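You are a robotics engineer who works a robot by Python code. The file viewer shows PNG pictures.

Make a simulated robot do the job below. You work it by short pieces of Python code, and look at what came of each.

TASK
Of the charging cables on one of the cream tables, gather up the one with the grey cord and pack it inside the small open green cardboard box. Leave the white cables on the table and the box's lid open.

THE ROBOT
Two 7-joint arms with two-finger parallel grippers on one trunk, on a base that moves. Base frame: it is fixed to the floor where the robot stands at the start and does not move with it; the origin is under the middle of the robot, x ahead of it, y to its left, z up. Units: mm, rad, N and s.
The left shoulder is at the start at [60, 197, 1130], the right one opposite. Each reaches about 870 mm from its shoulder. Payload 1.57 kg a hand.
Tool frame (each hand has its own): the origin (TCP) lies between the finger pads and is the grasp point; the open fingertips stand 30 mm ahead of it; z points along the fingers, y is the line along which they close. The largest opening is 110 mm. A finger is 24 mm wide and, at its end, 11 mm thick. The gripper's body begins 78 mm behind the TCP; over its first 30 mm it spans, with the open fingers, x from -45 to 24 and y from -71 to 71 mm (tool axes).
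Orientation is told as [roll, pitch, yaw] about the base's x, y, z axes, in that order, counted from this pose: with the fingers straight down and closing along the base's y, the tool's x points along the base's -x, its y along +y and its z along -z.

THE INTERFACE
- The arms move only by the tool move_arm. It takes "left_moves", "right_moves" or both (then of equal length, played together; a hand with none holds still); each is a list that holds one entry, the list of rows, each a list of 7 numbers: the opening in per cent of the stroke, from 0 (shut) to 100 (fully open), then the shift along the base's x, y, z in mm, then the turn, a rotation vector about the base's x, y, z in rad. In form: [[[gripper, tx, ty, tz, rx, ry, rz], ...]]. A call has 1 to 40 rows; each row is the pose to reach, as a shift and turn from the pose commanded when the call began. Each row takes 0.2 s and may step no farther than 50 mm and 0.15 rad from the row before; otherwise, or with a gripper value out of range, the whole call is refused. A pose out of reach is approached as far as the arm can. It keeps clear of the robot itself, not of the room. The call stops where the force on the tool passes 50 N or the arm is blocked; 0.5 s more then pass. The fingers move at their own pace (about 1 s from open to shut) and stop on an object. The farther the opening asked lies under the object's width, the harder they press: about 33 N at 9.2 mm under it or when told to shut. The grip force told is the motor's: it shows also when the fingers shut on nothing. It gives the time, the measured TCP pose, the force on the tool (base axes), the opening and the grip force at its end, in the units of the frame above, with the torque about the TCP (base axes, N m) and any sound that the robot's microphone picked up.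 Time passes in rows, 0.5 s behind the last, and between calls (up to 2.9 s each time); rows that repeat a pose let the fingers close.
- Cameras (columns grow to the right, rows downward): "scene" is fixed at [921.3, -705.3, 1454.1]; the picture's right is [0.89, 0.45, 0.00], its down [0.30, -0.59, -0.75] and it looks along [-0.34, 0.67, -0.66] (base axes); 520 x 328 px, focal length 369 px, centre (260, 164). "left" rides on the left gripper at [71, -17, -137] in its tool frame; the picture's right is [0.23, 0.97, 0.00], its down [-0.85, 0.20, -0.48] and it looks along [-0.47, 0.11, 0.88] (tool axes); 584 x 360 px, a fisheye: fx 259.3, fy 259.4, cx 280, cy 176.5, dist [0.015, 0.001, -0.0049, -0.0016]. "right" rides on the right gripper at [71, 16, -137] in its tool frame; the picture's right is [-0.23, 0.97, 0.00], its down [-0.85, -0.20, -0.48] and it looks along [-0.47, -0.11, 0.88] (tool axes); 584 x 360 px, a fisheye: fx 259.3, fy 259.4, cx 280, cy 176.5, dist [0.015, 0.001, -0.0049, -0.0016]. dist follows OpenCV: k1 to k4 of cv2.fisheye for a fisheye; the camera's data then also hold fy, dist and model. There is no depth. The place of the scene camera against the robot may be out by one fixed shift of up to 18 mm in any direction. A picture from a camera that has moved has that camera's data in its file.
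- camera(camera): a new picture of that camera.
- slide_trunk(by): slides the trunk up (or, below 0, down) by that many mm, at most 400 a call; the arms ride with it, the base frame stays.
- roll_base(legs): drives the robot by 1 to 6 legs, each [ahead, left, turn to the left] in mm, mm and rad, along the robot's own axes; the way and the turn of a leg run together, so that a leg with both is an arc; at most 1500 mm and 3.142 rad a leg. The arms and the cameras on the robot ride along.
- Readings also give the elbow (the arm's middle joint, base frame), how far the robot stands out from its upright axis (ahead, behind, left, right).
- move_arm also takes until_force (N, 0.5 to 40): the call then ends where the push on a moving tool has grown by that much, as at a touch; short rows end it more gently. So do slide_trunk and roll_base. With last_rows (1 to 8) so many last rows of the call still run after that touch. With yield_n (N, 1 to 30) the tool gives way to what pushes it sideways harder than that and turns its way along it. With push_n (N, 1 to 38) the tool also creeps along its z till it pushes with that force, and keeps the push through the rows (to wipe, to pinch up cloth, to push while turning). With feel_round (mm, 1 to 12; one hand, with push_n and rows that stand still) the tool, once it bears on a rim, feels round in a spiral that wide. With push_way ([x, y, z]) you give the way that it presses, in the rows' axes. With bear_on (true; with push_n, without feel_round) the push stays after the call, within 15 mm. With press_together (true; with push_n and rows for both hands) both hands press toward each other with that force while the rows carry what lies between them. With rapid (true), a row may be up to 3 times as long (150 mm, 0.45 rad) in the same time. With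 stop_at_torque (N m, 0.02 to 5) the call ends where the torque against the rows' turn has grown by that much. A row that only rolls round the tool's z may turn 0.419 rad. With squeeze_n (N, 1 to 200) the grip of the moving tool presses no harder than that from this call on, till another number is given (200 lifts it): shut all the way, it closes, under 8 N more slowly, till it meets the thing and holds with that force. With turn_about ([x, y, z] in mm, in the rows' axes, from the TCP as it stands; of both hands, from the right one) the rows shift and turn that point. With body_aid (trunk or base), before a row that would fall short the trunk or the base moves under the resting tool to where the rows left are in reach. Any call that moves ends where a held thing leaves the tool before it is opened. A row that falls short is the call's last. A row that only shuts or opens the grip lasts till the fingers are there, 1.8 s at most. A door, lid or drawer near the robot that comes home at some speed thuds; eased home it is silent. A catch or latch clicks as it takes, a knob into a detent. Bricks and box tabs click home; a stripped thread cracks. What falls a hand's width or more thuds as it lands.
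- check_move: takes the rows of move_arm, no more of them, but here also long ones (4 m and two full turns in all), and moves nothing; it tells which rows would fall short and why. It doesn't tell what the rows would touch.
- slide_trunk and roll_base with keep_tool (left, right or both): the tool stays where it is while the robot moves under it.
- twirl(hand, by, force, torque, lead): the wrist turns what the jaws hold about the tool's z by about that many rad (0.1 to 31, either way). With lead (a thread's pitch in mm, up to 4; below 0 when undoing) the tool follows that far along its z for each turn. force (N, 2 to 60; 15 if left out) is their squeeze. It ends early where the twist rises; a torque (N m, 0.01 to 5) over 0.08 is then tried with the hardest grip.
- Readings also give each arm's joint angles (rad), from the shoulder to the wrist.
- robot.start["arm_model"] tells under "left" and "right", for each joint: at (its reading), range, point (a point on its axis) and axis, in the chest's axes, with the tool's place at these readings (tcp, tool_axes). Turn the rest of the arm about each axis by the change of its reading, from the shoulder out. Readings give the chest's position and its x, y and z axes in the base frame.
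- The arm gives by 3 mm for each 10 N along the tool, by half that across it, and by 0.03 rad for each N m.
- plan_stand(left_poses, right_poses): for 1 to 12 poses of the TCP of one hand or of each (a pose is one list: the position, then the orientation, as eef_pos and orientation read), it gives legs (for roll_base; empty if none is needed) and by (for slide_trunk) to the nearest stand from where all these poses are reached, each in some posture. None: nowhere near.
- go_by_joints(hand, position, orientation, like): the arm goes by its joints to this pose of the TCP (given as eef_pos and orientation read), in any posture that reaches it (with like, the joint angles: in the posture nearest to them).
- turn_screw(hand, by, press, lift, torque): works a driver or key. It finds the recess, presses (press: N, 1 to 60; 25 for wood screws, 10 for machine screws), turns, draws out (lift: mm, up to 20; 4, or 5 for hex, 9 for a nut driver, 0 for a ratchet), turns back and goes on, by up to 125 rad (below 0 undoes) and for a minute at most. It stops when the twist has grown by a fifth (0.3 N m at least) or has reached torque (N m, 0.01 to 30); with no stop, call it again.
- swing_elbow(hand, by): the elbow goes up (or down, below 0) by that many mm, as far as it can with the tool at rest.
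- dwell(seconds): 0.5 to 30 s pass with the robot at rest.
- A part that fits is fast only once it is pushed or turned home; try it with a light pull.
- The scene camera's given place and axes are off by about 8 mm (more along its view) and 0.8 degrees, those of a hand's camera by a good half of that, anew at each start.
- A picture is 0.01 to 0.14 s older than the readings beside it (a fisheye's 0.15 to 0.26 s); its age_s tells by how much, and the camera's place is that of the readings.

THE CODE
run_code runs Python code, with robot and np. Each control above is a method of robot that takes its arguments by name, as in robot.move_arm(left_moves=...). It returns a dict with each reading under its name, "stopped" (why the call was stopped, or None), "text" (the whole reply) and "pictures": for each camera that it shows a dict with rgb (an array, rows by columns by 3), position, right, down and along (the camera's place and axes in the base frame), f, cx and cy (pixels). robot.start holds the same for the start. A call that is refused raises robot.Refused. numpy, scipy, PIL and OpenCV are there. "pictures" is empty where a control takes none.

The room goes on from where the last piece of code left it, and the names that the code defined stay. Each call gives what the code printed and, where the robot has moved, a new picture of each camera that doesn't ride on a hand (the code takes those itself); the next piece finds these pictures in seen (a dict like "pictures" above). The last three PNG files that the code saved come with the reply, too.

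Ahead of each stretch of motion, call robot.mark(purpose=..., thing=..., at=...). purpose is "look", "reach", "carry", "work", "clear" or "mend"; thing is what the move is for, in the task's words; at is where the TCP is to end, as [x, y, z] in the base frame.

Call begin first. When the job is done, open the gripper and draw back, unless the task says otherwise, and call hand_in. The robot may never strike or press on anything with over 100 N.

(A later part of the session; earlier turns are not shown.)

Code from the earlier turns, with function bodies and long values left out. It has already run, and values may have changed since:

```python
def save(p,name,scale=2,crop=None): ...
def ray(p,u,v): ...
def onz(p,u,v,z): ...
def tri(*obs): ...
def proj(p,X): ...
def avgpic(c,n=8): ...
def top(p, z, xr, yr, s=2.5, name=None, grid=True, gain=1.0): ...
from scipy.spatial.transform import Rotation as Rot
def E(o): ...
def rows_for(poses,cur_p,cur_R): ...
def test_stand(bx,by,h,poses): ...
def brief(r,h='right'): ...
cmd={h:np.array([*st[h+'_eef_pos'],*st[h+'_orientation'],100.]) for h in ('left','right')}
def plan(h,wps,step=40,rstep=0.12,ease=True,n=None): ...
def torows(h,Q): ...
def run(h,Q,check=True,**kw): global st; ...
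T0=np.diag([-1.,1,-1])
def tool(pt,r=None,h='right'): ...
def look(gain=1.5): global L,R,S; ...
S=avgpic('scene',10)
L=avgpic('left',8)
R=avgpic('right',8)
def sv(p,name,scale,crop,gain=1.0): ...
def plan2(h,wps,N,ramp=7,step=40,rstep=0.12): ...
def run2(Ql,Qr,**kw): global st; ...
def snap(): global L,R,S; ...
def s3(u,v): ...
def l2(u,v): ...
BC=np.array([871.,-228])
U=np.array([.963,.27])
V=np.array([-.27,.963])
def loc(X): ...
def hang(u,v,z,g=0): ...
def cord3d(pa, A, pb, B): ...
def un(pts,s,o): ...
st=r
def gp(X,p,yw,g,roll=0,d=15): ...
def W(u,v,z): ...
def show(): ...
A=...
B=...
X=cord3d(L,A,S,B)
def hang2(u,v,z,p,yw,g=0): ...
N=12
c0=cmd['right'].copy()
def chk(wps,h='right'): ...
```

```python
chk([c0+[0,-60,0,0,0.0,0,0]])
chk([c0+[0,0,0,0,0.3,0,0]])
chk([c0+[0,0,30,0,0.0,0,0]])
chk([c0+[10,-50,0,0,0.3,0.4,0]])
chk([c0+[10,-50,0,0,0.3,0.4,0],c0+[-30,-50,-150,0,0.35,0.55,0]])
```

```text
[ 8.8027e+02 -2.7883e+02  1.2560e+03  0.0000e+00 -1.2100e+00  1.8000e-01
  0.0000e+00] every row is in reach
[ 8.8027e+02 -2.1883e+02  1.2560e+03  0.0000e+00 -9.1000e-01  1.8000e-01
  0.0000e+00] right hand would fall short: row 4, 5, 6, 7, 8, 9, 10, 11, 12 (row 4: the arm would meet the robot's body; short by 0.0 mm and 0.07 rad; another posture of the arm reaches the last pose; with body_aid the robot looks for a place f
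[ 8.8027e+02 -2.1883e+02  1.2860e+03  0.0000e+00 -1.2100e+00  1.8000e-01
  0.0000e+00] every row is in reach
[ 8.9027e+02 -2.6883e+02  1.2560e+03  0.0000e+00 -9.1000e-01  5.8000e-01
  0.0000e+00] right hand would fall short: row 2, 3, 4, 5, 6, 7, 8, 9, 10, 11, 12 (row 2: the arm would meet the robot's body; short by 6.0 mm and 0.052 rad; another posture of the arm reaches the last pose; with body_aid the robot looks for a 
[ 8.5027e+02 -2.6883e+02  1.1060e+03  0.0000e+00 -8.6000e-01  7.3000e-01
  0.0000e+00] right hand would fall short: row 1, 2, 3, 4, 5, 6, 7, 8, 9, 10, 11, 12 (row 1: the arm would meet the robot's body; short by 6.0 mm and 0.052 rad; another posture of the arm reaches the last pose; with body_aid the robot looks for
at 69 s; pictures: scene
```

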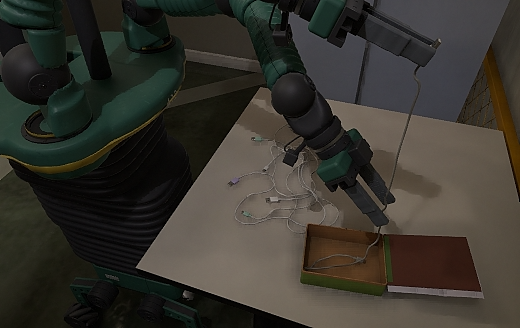

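```python
from scipy.optimize import least_squares
AM=robot.start['arm_model']
def fk(h,q,allp=False):
    m=AM[h];Rm=np.eye(3);t=np.zeros(3);pts=[]
    for i in range(7):
        p=np.array(m['point'][i]);a=np.array(m['axis'][i]);pts.append(Rm@p+t)
        Ri=Rot.from_rotvec(a/np.linalg.norm(a)*(q[i]-m['at'][i])).as_matrix()
        t=t+Rm@(p-Ri@p);Rm=Rm@Ri
    Cx=np.array(st['chest axes']).T;cp=np.array(st['chest position'])
    P_=Cx@(Rm@np.array(m['tcp'])+t)+cp;R_=Cx@Rm@np.array(m['tool_axes']).T@T0
    if allp: return [Cx@p+cp for p in pts]
    return P_,Rot.from_matrix(R_)
def ik(h,pose,q0,w=0.5):
    lo,hi=np.array(AM[h]['range']).T
    def f(q):
        p,Rr=fk(h,q);return np.r_[p-pose[:3],200*(Rr*E(pose[3:6]).inv()).as_rotvec(),w*(q-q0)]
    s=least_squares(f,np.clip(q0,lo+1e-3,hi-1e-3),bounds=(lo,hi));return s.x,np.abs(s.fun[:6]).max()
qr=np.array(st['right_joint angles']);p,Rr=fk('right',qr);print(qr,p,Rr.as_euler('xyz'),st['right_eef_pos'])
def dev(qa,qb):
    for s in np.linspace(0,1,7):
        p,Rr=fk('right',qa+(qb-qa)*s);print('  ',p.round(0),Rr.as_euler('xyz').round(2))
back=c0+[-58,-22,0,0,0,0,0]
chk([back])
qa,e=ik('right',back,np.array([1.6,-.17,1.5,1.95,2.3,.2,-2.2]));print(qa.round(2),e)
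for g in ([1.2,.2,1.2,1.95,2.3,-.2,-2.2],[0.3,.05,.3,1.95,2.8,.3,-2.8],[1.4,.3,1.4,1.95,1,-.3,-1]):
    qb,e=ik('right',back,np.array(g));print(qb.round(2),e);dev(qa,qb)
```

```text
[ 2.246 -0.271  2.142  1.806  1.862  0.148 -1.677] [ 876.98074303 -219.59514772 1257.90356344] [-0.00430473 -1.2074907   0.18554377] [879.3, -221.3, 1255.0]
[ 8.2227e+02 -2.4083e+02  1.2560e+03  0.0000e+00 -1.2100e+00  1.8000e-01
  0.0000e+00] every row is in reach
[ 1.5  -0.14  1.43  2.02  2.28  0.12 -2.17] 0.0009562174581105864
[ 1.48 -0.12  1.42  2.02  2.37  0.11 -2.28] 0.002895705511605229
   [ 822. -241. 1256.] [-0.   -1.21  0.18]
   [ 822. -241. 1256.] [-0.   -1.21  0.18]
   [ 822. -241. 1256.] [-0.   -1.21  0.18]
   [ 822. -241. 1256.] [-0.   -1.21  0.18]
   [ 822. -241. 1256.] [-0.   -1.21  0.18]
   [ 822. -241. 1256.] [-0.   -1.21  0.18]
   [ 822. -241. 1256.] [ 0.   -1.21  0.18]
[ 1.38 -0.07  1.36  2.02  2.86  0.08 -2.8 ] 0.02228941592704814
   [ 822. -241. 1256.] [-0.   -1.21  0.18]
   [ 823. -241. 1257.] [-0.   -1.21  0.18]
   [ 823. -241. 1258.] [-0.   -1.21  0.18]
   [ 823. -241. 1259.] [-0.   -1.21  0.18]
   [ 823. -241. 1258.] [-0.   -1.21  0.18]
   [ 823. -241. 1257.] [-0.   -1.21  0.18]
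   [ 822. -241. 1256.] [ 0.   -1.21  0.18]
[ 1.61  0.13  1.71  2.02  1.11 -0.19 -1.18] 0.0029298408200020276
   [ 822. -241. 1256.] [-0.   -1.21  0.18]
   [ 819. -240. 1242.] [ 0.01 -1.16  0.17]
   [ 817. -240. 1234.] [ 0.01 -1.12  0.18]
   [ 816. -241. 1231.] [-0.   -1.11  0.18]
   [ 817. -242. 1234.] [-0.01 -1.12  0.18]
   [ 819. -242. 1242.] [-0.01 -1.16  0.18]
   [ 822. -241. 1256.] [ 0.   -1.21  0.18]
at 69 s; pictures: scene
```

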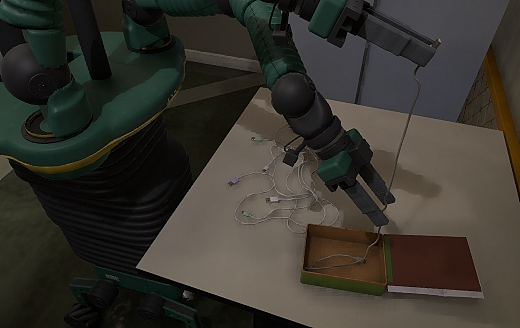

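```python
anchor=np.array([918,-221,953.])
def plugpos(q):
    p,Rr=fk('right',q);return p+Rr.apply([0,0,-28.])
print(np.linalg.norm(plugpos(qr)-anchor))
lo,hi=np.array(AM['right']['range']).T
def cost(q):
    res=[]
    for s in np.linspace(0.1,1,10):
        qq=qr+(q-qr)*s;pp=plugpos(qq);d=np.linalg.norm(pp-anchor)
        res+= [max(0,d-300)*1.0,max(0,260-d)*.5,(pp[0]-880)*.1,(pp[1]+265)*.1]
    p,Rr=fk('right',q)
    res+=list(60*(Rr*E([0,-1.05,0.45]).inv()).as_rotvec())
    res+=[max(0,0.12-q[1])*500,max(0,abs(q[4])-1.0)*100,max(0,q[0]-1.7)*100,max(0,0.15-q[5])*200]
    return np.array(res)
for g in ([1.2,.25,1.0,1.8,0,.3,0],[0.3,.15,0,1.8,0,.3,0],[1.6,.2,1.5,1.9,-.8,.3,.8]):
    s=least_squares(cost,g,bounds=(lo,hi));print(s.x.round(2),s.cost);dev(qr,s.x)
    print([round(np.linalg.norm(plugpos(qr+(s.x-qr)*t)-anchor)) for t in np.linspace(0,1,7)])
```

```text
295.411915523961
[ 1.73  0.12  1.63  2.07  1.    0.15 -1.28] 119.45837902192923
   [ 877. -220. 1258.] [-0.   -1.21  0.19]
   [ 862. -230. 1263.] [-0.07 -1.2   0.27]
   [ 848. -241. 1263.] [-0.12 -1.18  0.34]
   [ 835. -252. 1256.] [-0.14 -1.15  0.38]
   [ 823. -262. 1242.] [-0.14 -1.11  0.41]
   [ 812. -270. 1223.] [-0.13 -1.07  0.43]
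   [ 800. -276. 1198.] [-0.1  -1.02  0.45]
[295, 302, 303, 298, 288, 273, 254]
[ 1.69  0.33  1.71  2.08 -1.    0.13  0.61] 151.37158980490332
   [ 877. -220. 1258.] [-0.   -1.21  0.19]
   [ 854. -225. 1263.] [-0.04 -1.17  0.26]
   [ 835. -237. 1260.] [-0.06 -1.12  0.3 ]
   [ 820. -253. 1253.] [-0.08 -1.08  0.34]
   [ 809. -267. 1240.] [-0.11 -1.05  0.37]
   [ 803. -278. 1224.] [-0.12 -1.03  0.41]
   [ 800. -281. 1203.] [-0.13 -1.03  0.45]
[295, 301, 301, 297, 289, 277, 260]
[ 1.69  0.33  1.71  2.08 -1.    0.13  0.61] 151.37158981711406
   [ 877. -220. 1258.] [-0.   -1.21  0.19]
   [ 854. -225. 1263.] [-0.04 -1.17  0.26]
   [ 835. -237. 1260.] [-0.06 -1.12  0.3 ]
   [ 820. -253. 1253.] [-0.08 -1.08  0.34]
   [ 809. -267. 1240.] [-0.11 -1.05  0.37]
   [ 803. -278. 1224.] [-0.12 -1.03  0.41]
   [ 800. -281. 1203.] [-0.13 -1.03  0.45]
[295, 301, 301, 297, 289, 277, 260]
at 69 s; pictures: none, as the robot has not moved
```

```python
qb=s.x.copy();p,Rr=fk('right',qb);p=p+[2,-1.5,-5]
robot.mark(purpose='reach',thing='charging cable with the grey cord',at=[904,-220,966])
q=cmd['left'].copy();q[:3]+=[5,-3,1];q[6]=30;q2=q.copy();q2[6]=0
r=run('left',np.array([q,q2]),squeeze_n=8,check=False)
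robot.mark(purpose='carry',thing='charging cable with the grey cord',at=[float(x) for x in p])
try:
    r=robot.go_by_joints(hand='right',position=[float(x) for x in p],orientation=[float(x) for x in Rr.as_euler('xyz')],like=[float(x) for x in qb]);st=r;brief(r)
    cmd['right']=np.array([*r['right_eef_pos'],*r['right_orientation'],0])
except robot.Refused as e: print('refused',e)
show()
```

```text
t 71.6 stop None {'eef_pos': [906.7, -219.3, 967.5], 'orientation': [-0.001, -0.795, -0.002], 'force': [-0.7, -0.2, 0.4], 'wrist_torque': [0.0, 0.01, -0.01], 'opening': 2.3, 'gripper_force': 32.8, 'joint angles': [-0.274, 1.271, 0.951, 0.932, -1.709, 0.852, 1.208], 'elbow': [500.3, -17.9, 1202.9]} None
t 75.8 stop None {'eef_pos': [803.0, -281.1, 1197.7], 'orientation': [-0.128, -1.031, 0.446], 'force': [-0.4, -0.1, 0.4], 'wrist_torque': [-0.03, 0.0, 0.01], 'opening': 14.7, 'gripper_force': 18.9, 'joint angles': [1.688, 0.312, 1.707, 2.082, -1.005, 0.113, 0.62], 'elbow': [322.7, -439.9, 1429.9]} None
at 76 s; pictures: scene, l.png, s.png
```

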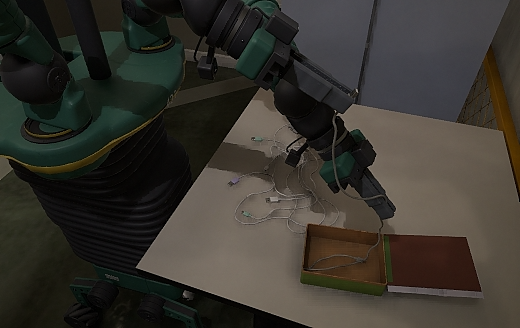

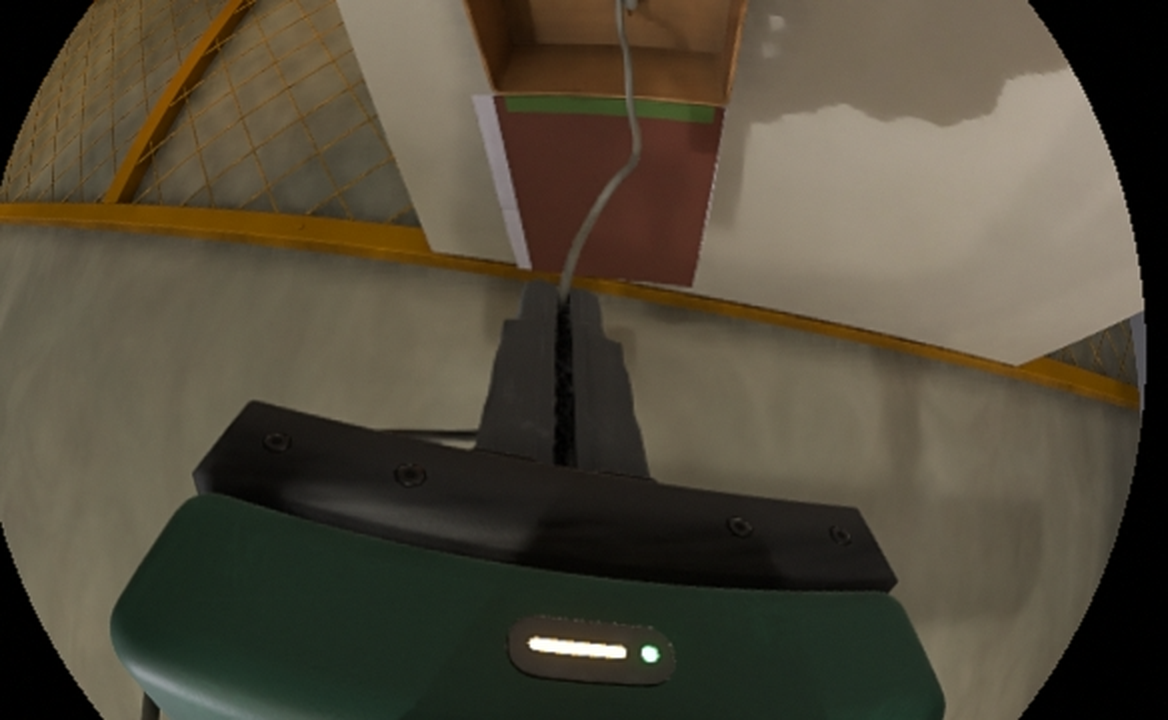

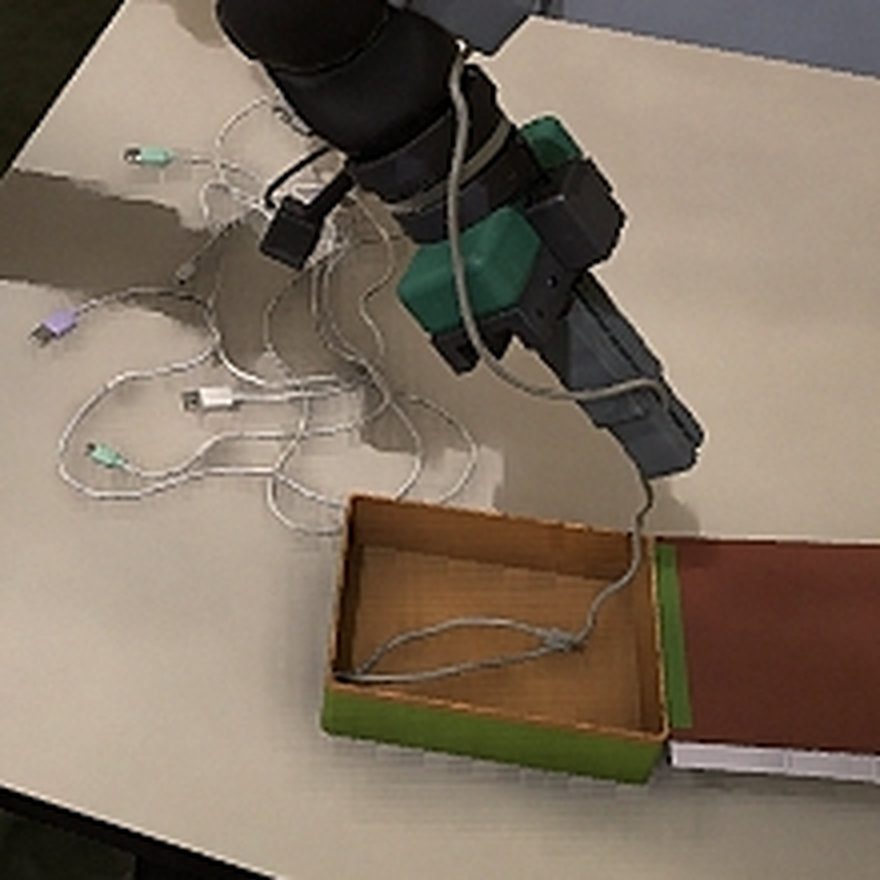

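```python
cmd['left'][:3]=st['left_eef_pos']-np.array([2,0,1.])
robot.mark(purpose='work',thing='charging cable with the grey cord',at=[float(x) for x in gp(W(-22,22,803),-.8,-0.05,0)[:3]])
N=8
r=run2(plan2('left',[gp(W(15,4,915),-.8,0,0),gp(W(-12,12,862),-.8,0,0)],N,2),plan2('right',[hang2(-30,-25,1150,-1.0,0.5)],N,2))
show()
```

```text
t 77.9 stop None {'eef_pos': [847.9, -219.9, 873.4], 'orientation': [0.002, -0.794, -0.002], 'force': [-0.5, 0.3, 0.3], 'wrist_torque': [-0.03, -0.01, 0.01], 'opening': 2.9, 'gripper_force': 9.1, 'joint angles': [-0.234, 1.288, 0.833, 1.271, -1.998, 0.812, 1.676], 'elbow': [506.9, -4.5, 1193.5]} None
t 77.9 stop None {'eef_pos': [844.8, -262.3, 1150.1], 'orientation': [0.006, -0.999, 0.492], 'force': [-0.2, 0.4, -0.1], 'wrist_torque': [0.01, 0.01, 0.02], 'opening': 14.7, 'gripper_force': 19.2, 'joint angles': [1.285, 0.658, 1.414, 1.929, -1.084, 0.211, 0.421], 'elbow': [401.1, -507.0, 1372.3]} None
at 78 s; pictures: scene, l.png, s.png
```

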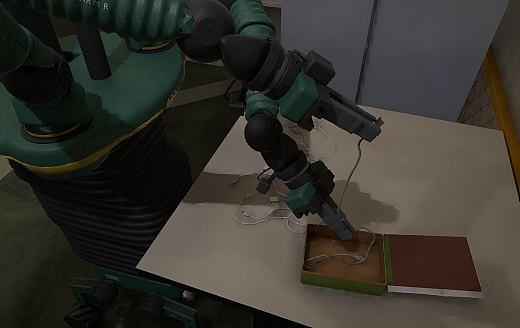

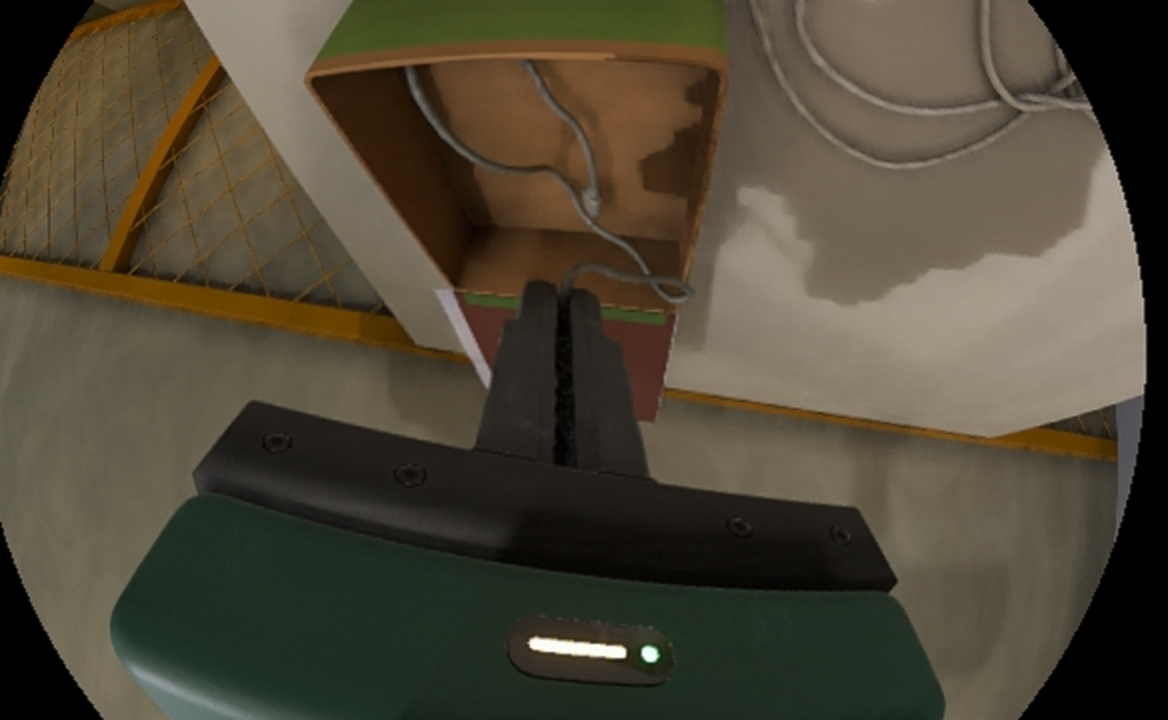

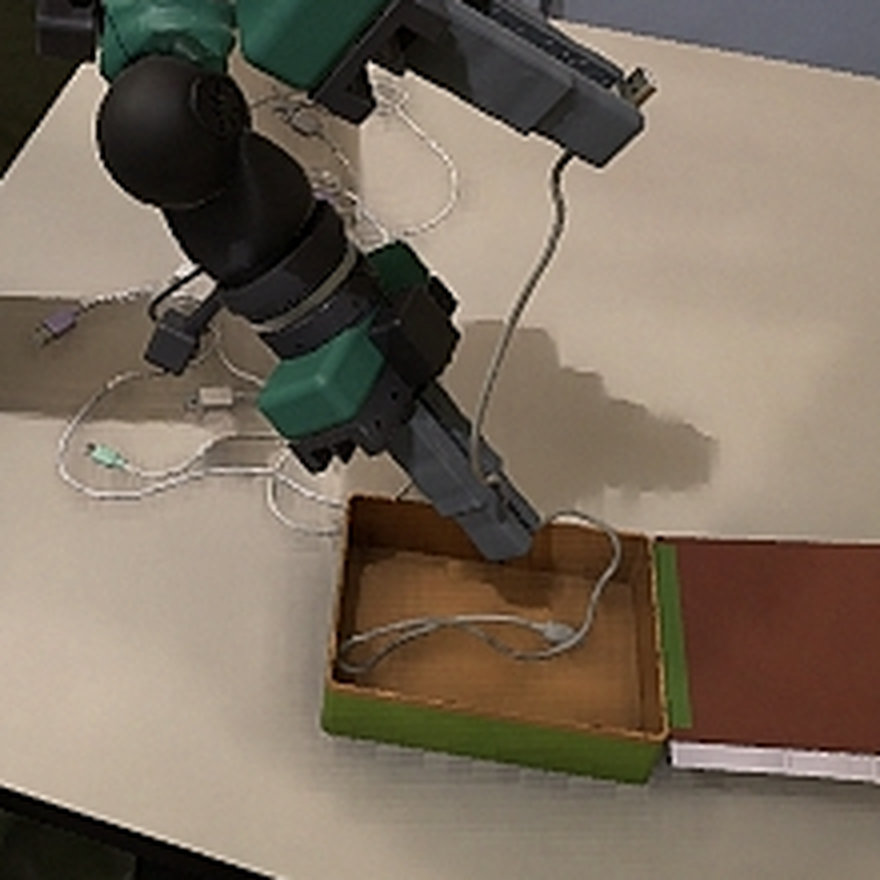

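```python
A=un([(412,70),(420,105),(448,140),(490,166),(545,170),(575,195),(592,228),(630,250),(652,280),(675,299)],2,(0,0))
B=un([(340,660),(352,640),(400,623),(450,623),(485,635),(505,652),(545,655),(578,642),(592,615),(598,588),(615,565),(617,540)],4,(220,100))
X=cord3d(L,A,S,B)
print()
A=un([(675,299),(692,293),(675,283),(630,277),(585,268),(568,285)],2,(0,0))
B=un([(598,588),(615,565),(617,540),(600,522),(570,513),(545,518),(530,535)],4,(220,100))
X=cord3d(L,A,S,B)
```

```text
[([810.0, -279.0, 810.0], [-72.0, -33.0, 810.0], 0.0)]
[([816.0, -275.0, 818.0], [-65.0, -30.0, 818.0], 0.1)]
[([826.0, -266.0, 821.0], [-53.0, -24.0, 821.0], 0.1)]
[([841.0, -253.0, 818.0], [-36.0, -16.0, 818.0], 0.2)]
[([859.0, -235.0, 802.0], [-13.0, -3.0, 802.0], 0.0)]
[([898.0, -219.0, 783.0], [29.0, 1.0, 783.0], 0.2)]
[([914.0, -207.0, 789.0], [47.0, 9.0, 789.0], 0.3)]
[([916.0, -186.0, 796.0], [54.0, 28.0, 796.0], 0.0)]
[([917.0, -174.0, 808.0], [59.0, 40.0, 808.0], 0.3)]
[([917.0, -161.0, 815.0], [63.0, 52.0, 815.0], 0.2)]

[([917.0, -161.0, 815.0], [63.0, 52.0, 815.0], 0.2), ([878.0, -174.0, 834.0], [21.0, 50.0, 834.0], 0.2)]
[([916.0, -152.0, 810.0], [64.0, 60.0, 810.0], 0.1), ([880.0, -166.0, 828.0], [25.0, 57.0, 828.0], 0.0)]
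[([919.0, -161.0, 806.0], [64.0, 52.0, 806.0], 0.0), ([876.0, -176.0, 828.0], [19.0, 49.0, 828.0], 0.0)]
[([915.0, -185.0, 810.0], [54.0, 30.0, 810.0], 0.2)]
[([913.0, -201.0, 817.0], [48.0, 15.0, 817.0], 7.9)]
[([913.0, -208.0, 827.0], [46.0, 8.0, 827.0], 7.2)]
at 78 s; pictures: none, as the robot has not moved
```

```python
robot.mark(purpose='work',thing='charging cable with the grey cord',at=[float(x) for x in gp(W(-33,-8,798),-.72,0,0)[:3]])
N=8
r=run2(plan2('left',[gp(W(-27,-6,838),-.76,0,0),gp(W(-33,-8,798),-.72,0,0)],N,2),plan2('right',[hang2(-35,-30,1090,-1.0,0.7)],N,2))
show()
```

```text
t 80.4 stop None {'eef_pos': [832.7, -244.6, 809.9], 'orientation': [0.0, -0.721, 0.0], 'force': [-1.1, 0.0, -0.2], 'wrist_torque': [0.04, 0.0, 0.01], 'opening': 2.9, 'gripper_force': 9.5, 'joint angles': [-0.314, 1.433, 0.833, 1.134, -1.979, 0.81, 1.637], 'elbow': [506.2, -26.0, 1149.3]} None
t 80.4 stop None {'eef_pos': [840.8, -270.3, 1090.6], 'orientation': [0.009, -0.995, 0.69], 'force': [-0.2, -0.4, -0.5], 'wrist_torque': [0.01, -0.03, 0.0], 'opening': 14.7, 'gripper_force': 19.3, 'joint angles': [1.306, 1.03, 1.47, 1.911, -1.117, 0.319, 0.045], 'elbow': [432.7, -572.2, 1289.0]} None
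at 81 s; pictures: scene, l.png, s.png
```

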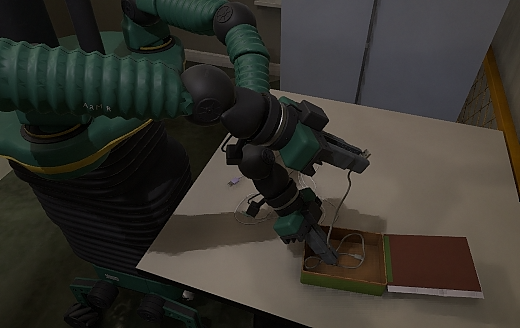

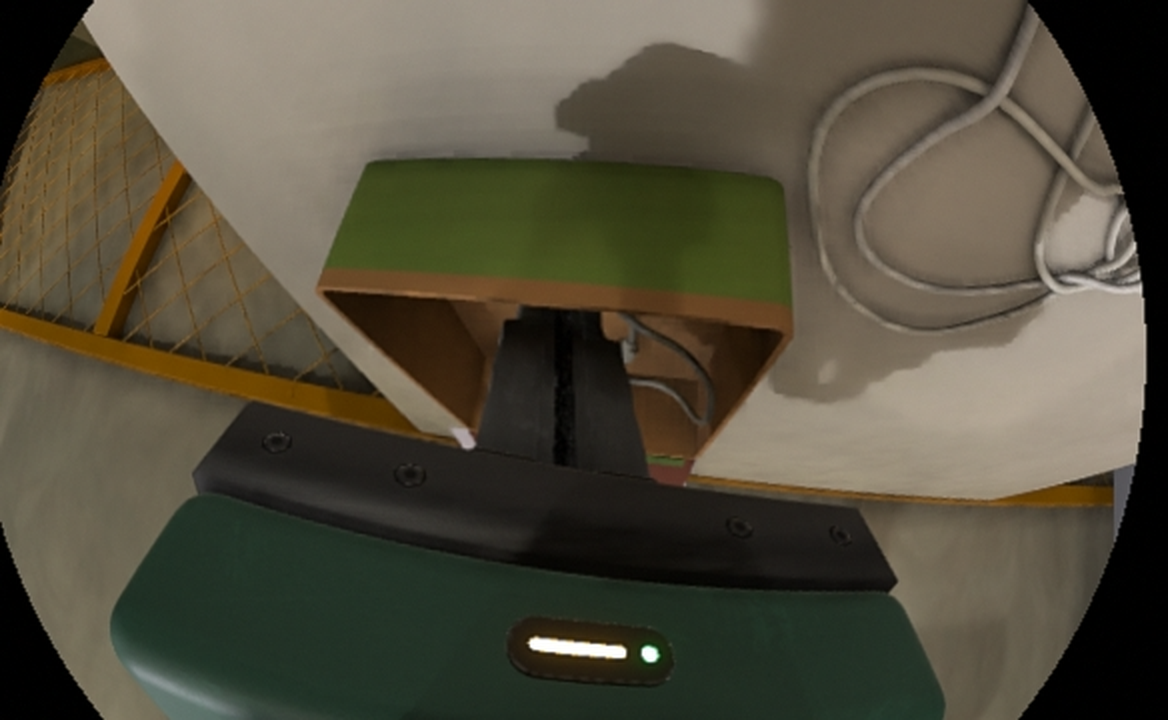

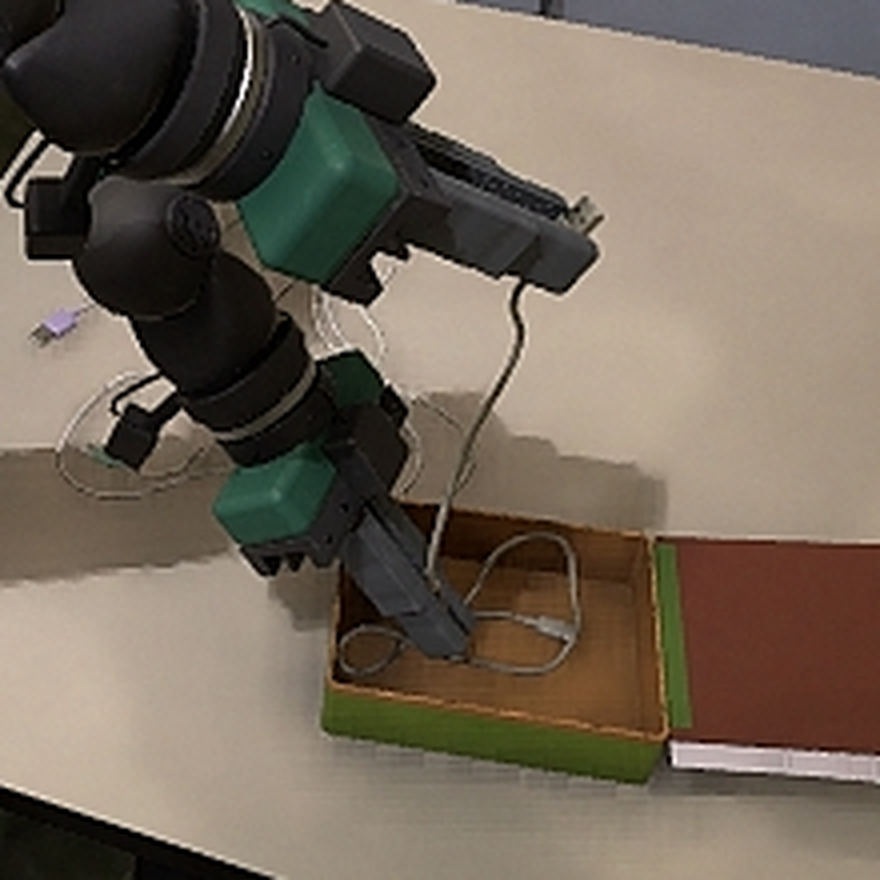

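```python
tgt=gp(W(-33,-18,935),-.85,-0.3,45)
robot.mark(purpose='reach',thing='charging cable with the grey cord',at=[float(x) for x in tgt[:3]])
q=cmd['left'].copy();q[6]=20
Q=plan2('left',[gp(W(-33,-10,850),-.74,-0.05,35),tgt],8,2);Q[:,6]=np.maximum(Q[:,6],20)
r=run('left',np.vstack([q,Q]))
show();save(R,'r.png',2)
```

```text
t 83.2 stop None {'eef_pos': [834.5, -251.8, 945.7], 'orientation': [0.008, -0.849, -0.304], 'force': [-0.2, -0.5, -0.6], 'wrist_torque': [-0.01, 0.02, 0.02], 'opening': 49.8, 'gripper_force': 0.1, 'joint angles': [-0.112, 1.138, 0.929, 1.443, -2.012, 0.644, 1.475], 'elbow': [494.9, 31.8, 1241.9]} None
at 83 s; pictures: scene, l.png, s.png, r.png
```

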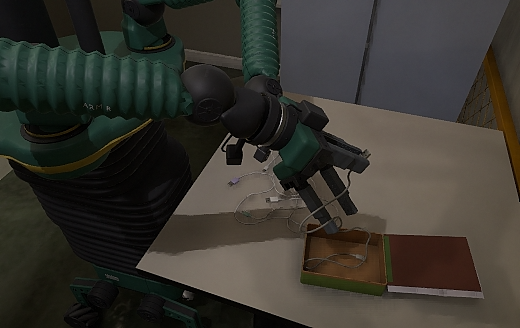

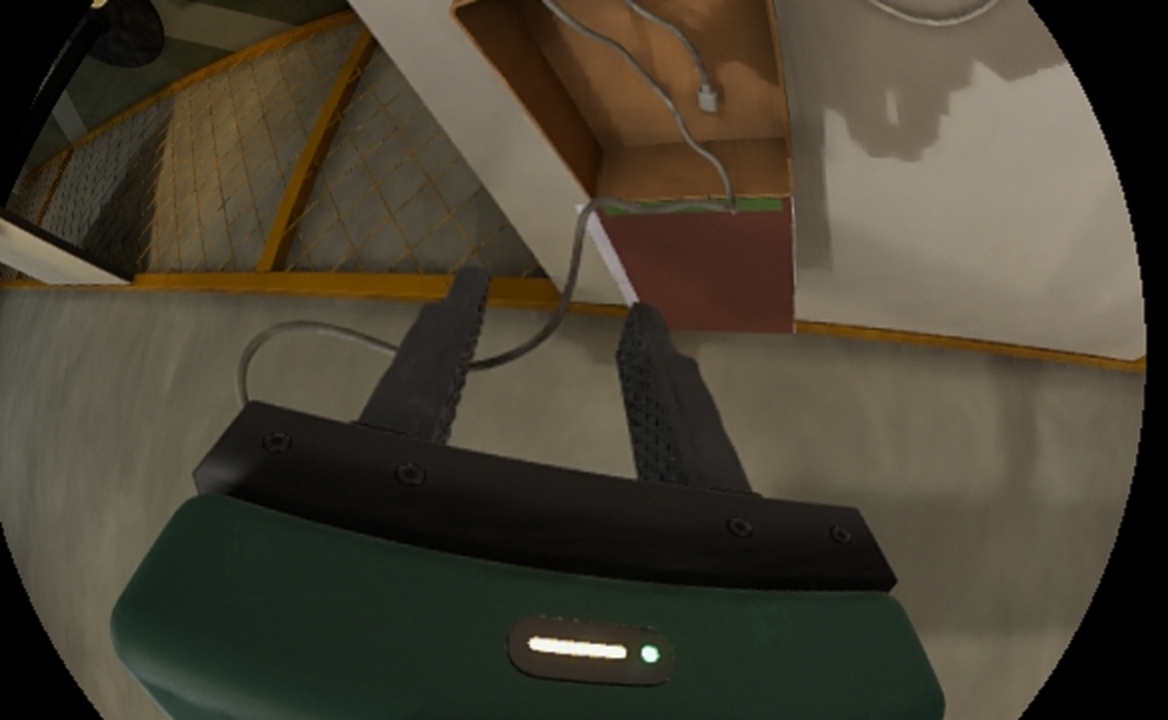

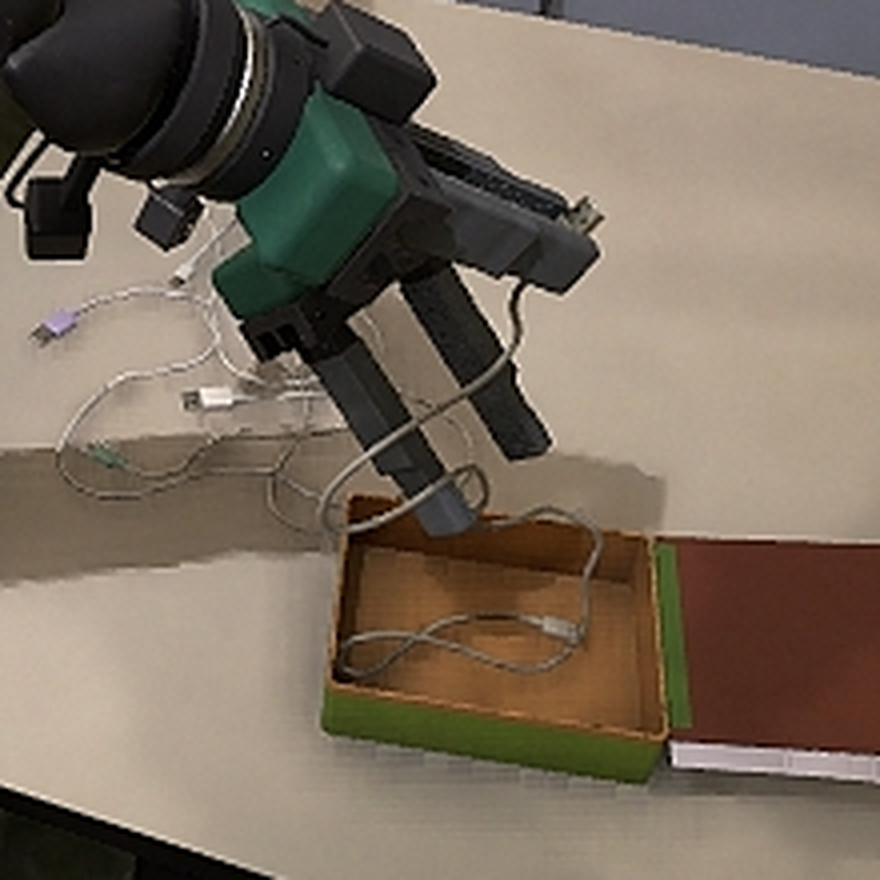

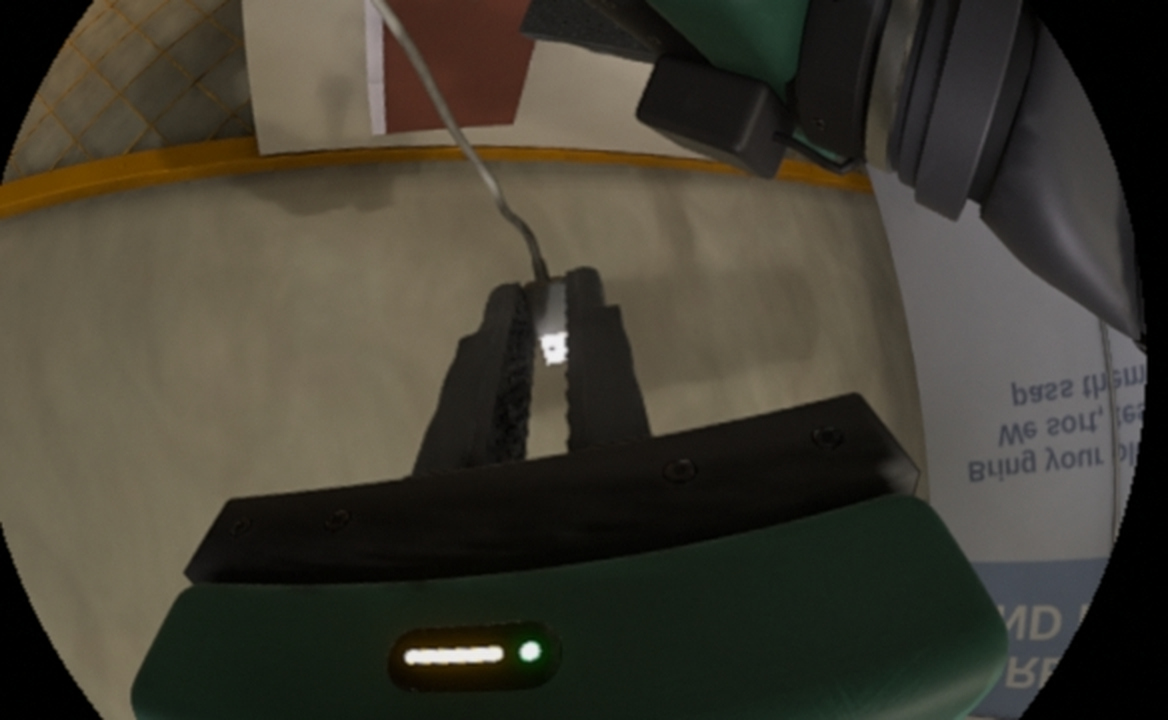

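```python
A=un([(548,2),(580,28),(620,50),(655,88),(680,125),(712,158),(728,190),(733,208)],2,(0,0))
B=un([(340,662),(360,637),(410,635),(460,648),(515,668),(550,662),(580,640),(587,610),(587,575),(598,540),(592,525)],4,(220,100))
X=cord3d(L,A,S,B);print()
A=un([(733,208),(710,204),(670,208),(630,206),(600,202),(583,220),(575,270),(562,310),(535,345),(500,362),(472,366)],2,(0,0))
B=un([(592,525),(570,515),(545,510),(520,521),(490,525),(470,522),(480,510),(488,490),(478,470),(460,470),(430,492)],4,(220,100))
X=cord3d(L,A,S,B);print()
A=un([(472,366),(395,350),(350,333),(300,325),(260,340),(242,375),(245,405)],2,(0,0))
B=un([(478,470),(460,470),(430,492),(390,515),(345,533),(324,520),(335,485),(370,455),(420,422),(470,392),(510,355),(518,325),(516,295)],4,(220,100))
X=cord3d(L,A,S,B)
print([tool(p,h='left').round() for p in ([12,0,30],[-12,0,30],[12,0,0],[-12,0,0])])
```

```text
[([815.0, -274.0, 816.0], [-67.0, -29.0, 816.0], 0.1)]
[([829.0, -264.0, 814.0], [-50.0, -23.0, 814.0], 0.5)]
[([851.0, -250.0, 804.0], [-25.0, -16.0, 804.0], 0.3)]
[([890.0, -236.0, 789.0], [17.0, -12.0, 789.0], 0.2)]
[([909.0, -221.0, 797.0], [39.0, -4.0, 797.0], 0.1)]
[([913.0, -203.0, 814.0], [47.0, 12.0, 814.0], 0.3)]
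[([908.0, -195.0, 837.0], [44.0, 22.0, 837.0], 0.3)]
[([908.0, -192.0, 847.0], [45.0, 24.0, 847.0], 0.4)]

[([879.0, -196.0, 866.0], [16.0, 29.0, 866.0], 0.3)]
[([873.0, -206.0, 868.0], [8.0, 20.0, 868.0], 0.2), ([851.0, -208.0, 882.0], [-14.0, 24.0, 882.0], 0.1), ([838.0, -209.0, 890.0], [-26.0, 27.0, 890.0], 0.0)]
[([864.0, -223.0, 878.0], [-5.0, 7.0, 878.0], 0.0), ([852.0, -223.0, 885.0], [-17.0, 10.0, 885.0], 0.2), ([834.0, -223.0, 896.0], [-34.0, 15.0, 896.0], 0.0)]
[([830.0, -235.0, 899.0], [-41.0, 4.0, 899.0], 0.1)]
[([829.0, -242.0, 901.0], [-44.0, -2.0, 901.0], 2.8)]
[([830.0, -247.0, 907.0], [-44.0, -7.0, 907.0], 2.5)]
[([860.0, -254.0, 910.0], [-18.0, -22.0, 910.0], 0.1), ([855.0, -254.0, 912.0], [-23.0, -20.0, 912.0], 0.1), ([836.0, -250.0, 920.0], [-40.0, -11.0, 920.0], 0.2)]
[([870.0, -259.0, 922.0], [-9.0, -29.0, 922.0], 0.0), ([857.0, -256.0, 926.0], [-21.0, -24.0, 926.0], 0.2), ([841.0, -253.0, 932.0], [-36.0, -16.0, 932.0], 0.2)]
[([875.0, -268.0, 936.0], [-7.0, -39.0, 936.0], 0.0), ([859.0, -264.0, 940.0], [-21.0, -31.0, 940.0], 0.2), ([844.0, -260.0, 944.0], [-35.0, -23.0, 944.0], 0.2)]
[([872.0, -279.0, 945.0], [-13.0, -49.0, 945.0], 0.2), ([860.0, -276.0, 947.0], [-24.0, -43.0, 947.0], 0.1), ([843.0, -270.0, 951.0], [-38.0, -33.0, 951.0], 0.3)]
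[([864.0, -287.0, 950.0], [-22.0, -55.0, 950.0], 0.1), ([859.0, -285.0, 950.0], [-27.0, -52.0, 950.0], 0.0), ([841.0, -278.0, 954.0], [-42.0, -40.0, 954.0], 0.1)]

[([841.0, -278.0, 954.0], [-42.0, -40.0, 954.0], 0.1), ([814.0, -269.0, 959.0], [-66.0, -24.0, 959.0], 0.4)]
[([830.0, -300.0, 955.0], [-59.0, -59.0, 955.0], 0.4), ([806.0, -288.0, 959.0], [-78.0, -41.0, 959.0], 0.5)]
[([821.0, -312.0, 953.0], [-71.0, -68.0, 953.0], 0.5), ([802.0, -300.0, 957.0], [-86.0, -50.0, 957.0], 0.1)]
[([807.0, -322.0, 956.0], [-87.0, -73.0, 956.0], 0.1), ([804.0, -319.0, 956.0], [-90.0, -70.0, 956.0], 0.3)]
[([804.0, -329.0, 964.0], [-92.0, -80.0, 964.0], 2.7)]
[([807.0, -337.0, 974.0], [-91.0, -88.0, 974.0], 1.9)]
[([814.0, -342.0, 982.0], [-85.0, -95.0, 982.0], 0.1), ([810.0, -338.0, 982.0], [-89.0, -89.0, 982.0], 0.2)]
[array([ 848., -256.,  917.]), array([ 864., -261.,  935.]), array([ 827., -249.,  937.]), array([ 842., -254.,  955.])]
at 83 s; pictures: none, as the robot has not moved
```

```python
robot.mark(purpose='work',thing='charging cable with the grey cord',at=[float(x) for x in gp(W(-36,-10,793),-.7,-.1,0)[:3]])
q=cmd['left'].copy();q[1]-=4;q[6]=30;q2=q.copy();q2[6]=0
r=run('left',np.array([q,q2]),squeeze_n=15,check=False)
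N=11
r=run2(plan2('left',[gp(W(-42,-18,880),-.82,-.28,0),gp(W(-40,-14,835),-.76,-.2,0),gp(W(-36,-10,793),-.7,-.1,0)],N,2),plan2('right',[hang2(-20,-25,1045,-1.0,0.9)],N,2))
show()
```

```text
t 86.9 stop None {'eef_pos': [836.2, -255.6, 945.1], 'orientation': [0.004, -0.849, -0.305], 'force': [0.0, -0.2, -1.0], 'wrist_torque': [0.0, -0.03, -0.01], 'opening': 2.7, 'gripper_force': 16.4, 'joint angles': [-0.126, 1.143, 0.925, 1.433, -2.012, 0.648, 1.48], 'elbow': [493.2, 30.0, 1241.2]} None
t 90.3 stop None {'eef_pos': [830.7, -247.0, 808.3], 'orientation': [0.006, -0.703, -0.099], 'force': [2.4, 1.3, 5.9], 'wrist_torque': [0.07, -0.11, 0.04], 'opening': 2.7, 'gripper_force': 17.2, 'joint angles': [-0.283, 1.433, 0.843, 1.155, -1.97, 0.747, 1.539], 'elbow': [508.7, -17.0, 1151.6]} None
t 90.3 stop None {'eef_pos': [853.6, -262.4, 1046.1], 'orientation': [0.01, -0.998, 0.887], 'force': [-0.2, -0.2, -0.3], 'wrist_torque': [0.03, 0.01, 0.01], 'opening': 14.7, 'gripper_force': 19.4, 'joint angles': [1.232, 1.365, 1.539, 1.74, -1.044, 0.543, -0.389], 'elbow': [465.2, -593.0, 1189.0]} None
at 90 s; pictures: scene, l.png, s.png
```

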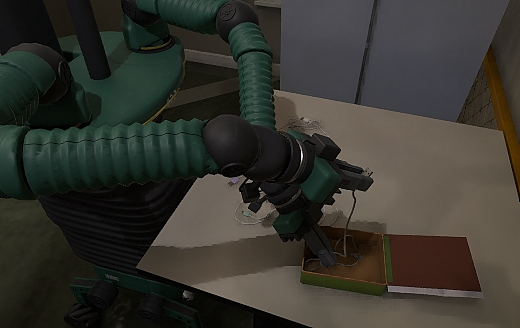

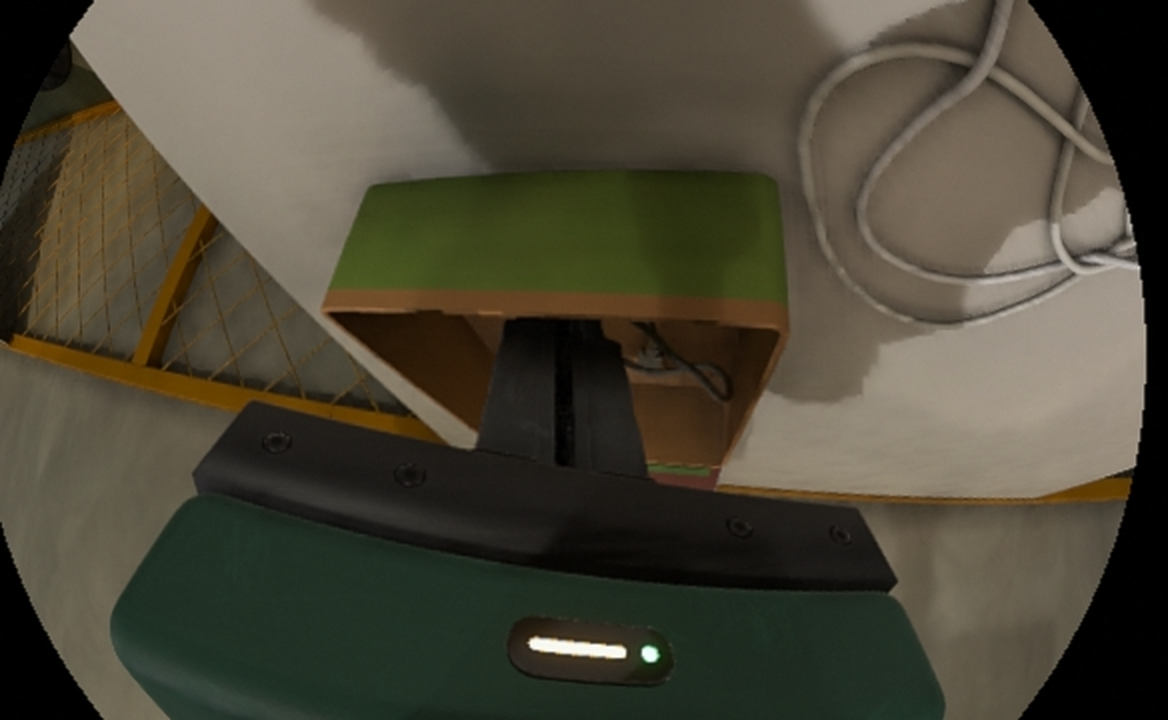

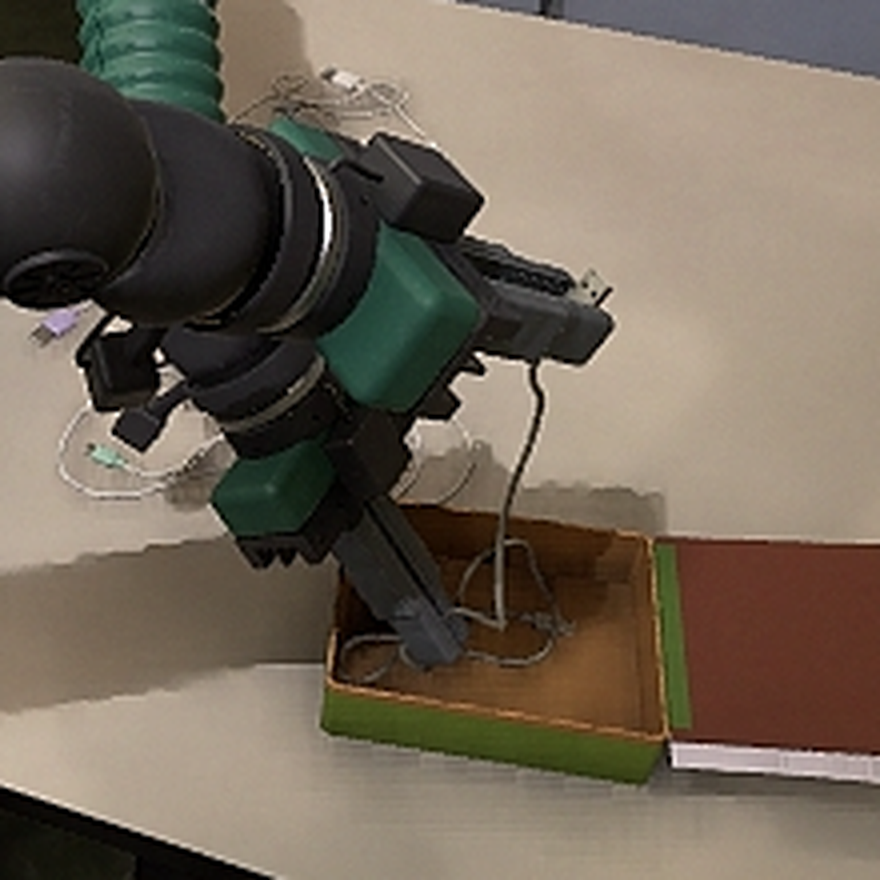

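```python
cmd['left'][2]+=2
def plug(u,v,z,p,yw,g=0): return gp(W(u,v,z),p,yw,g,d=27)
print(loc(tool([0,0,27])))
t=plug(5,22,950,-1.05,0.85)
robot.mark(purpose='carry',thing='charging cable with the grey cord',at=[float(x) for x in t[:3]])
cmd['left'][2]-=2
r=run('right',plan2('right',[t],7,2))
show();save(R,'r.png',2)
```

```text
[  -8.  -15. 1031.]
t 92.0 stop None {'eef_pos': [855.0, -225.4, 964.4], 'orientation': [0.003, -1.048, 0.85], 'force': [0.4, -0.9, 0.7], 'wrist_torque': [0.02, 0.01, 0.0], 'opening': 14.7, 'gripper_force': 18.6, 'joint angles': [1.117, 1.325, 1.239, 1.82, -1.257, 0.148, -0.155], 'elbow': [490.3, -572.8, 1197.1]} None
at 92 s; pictures: scene, l.png, s.png, r.png
```

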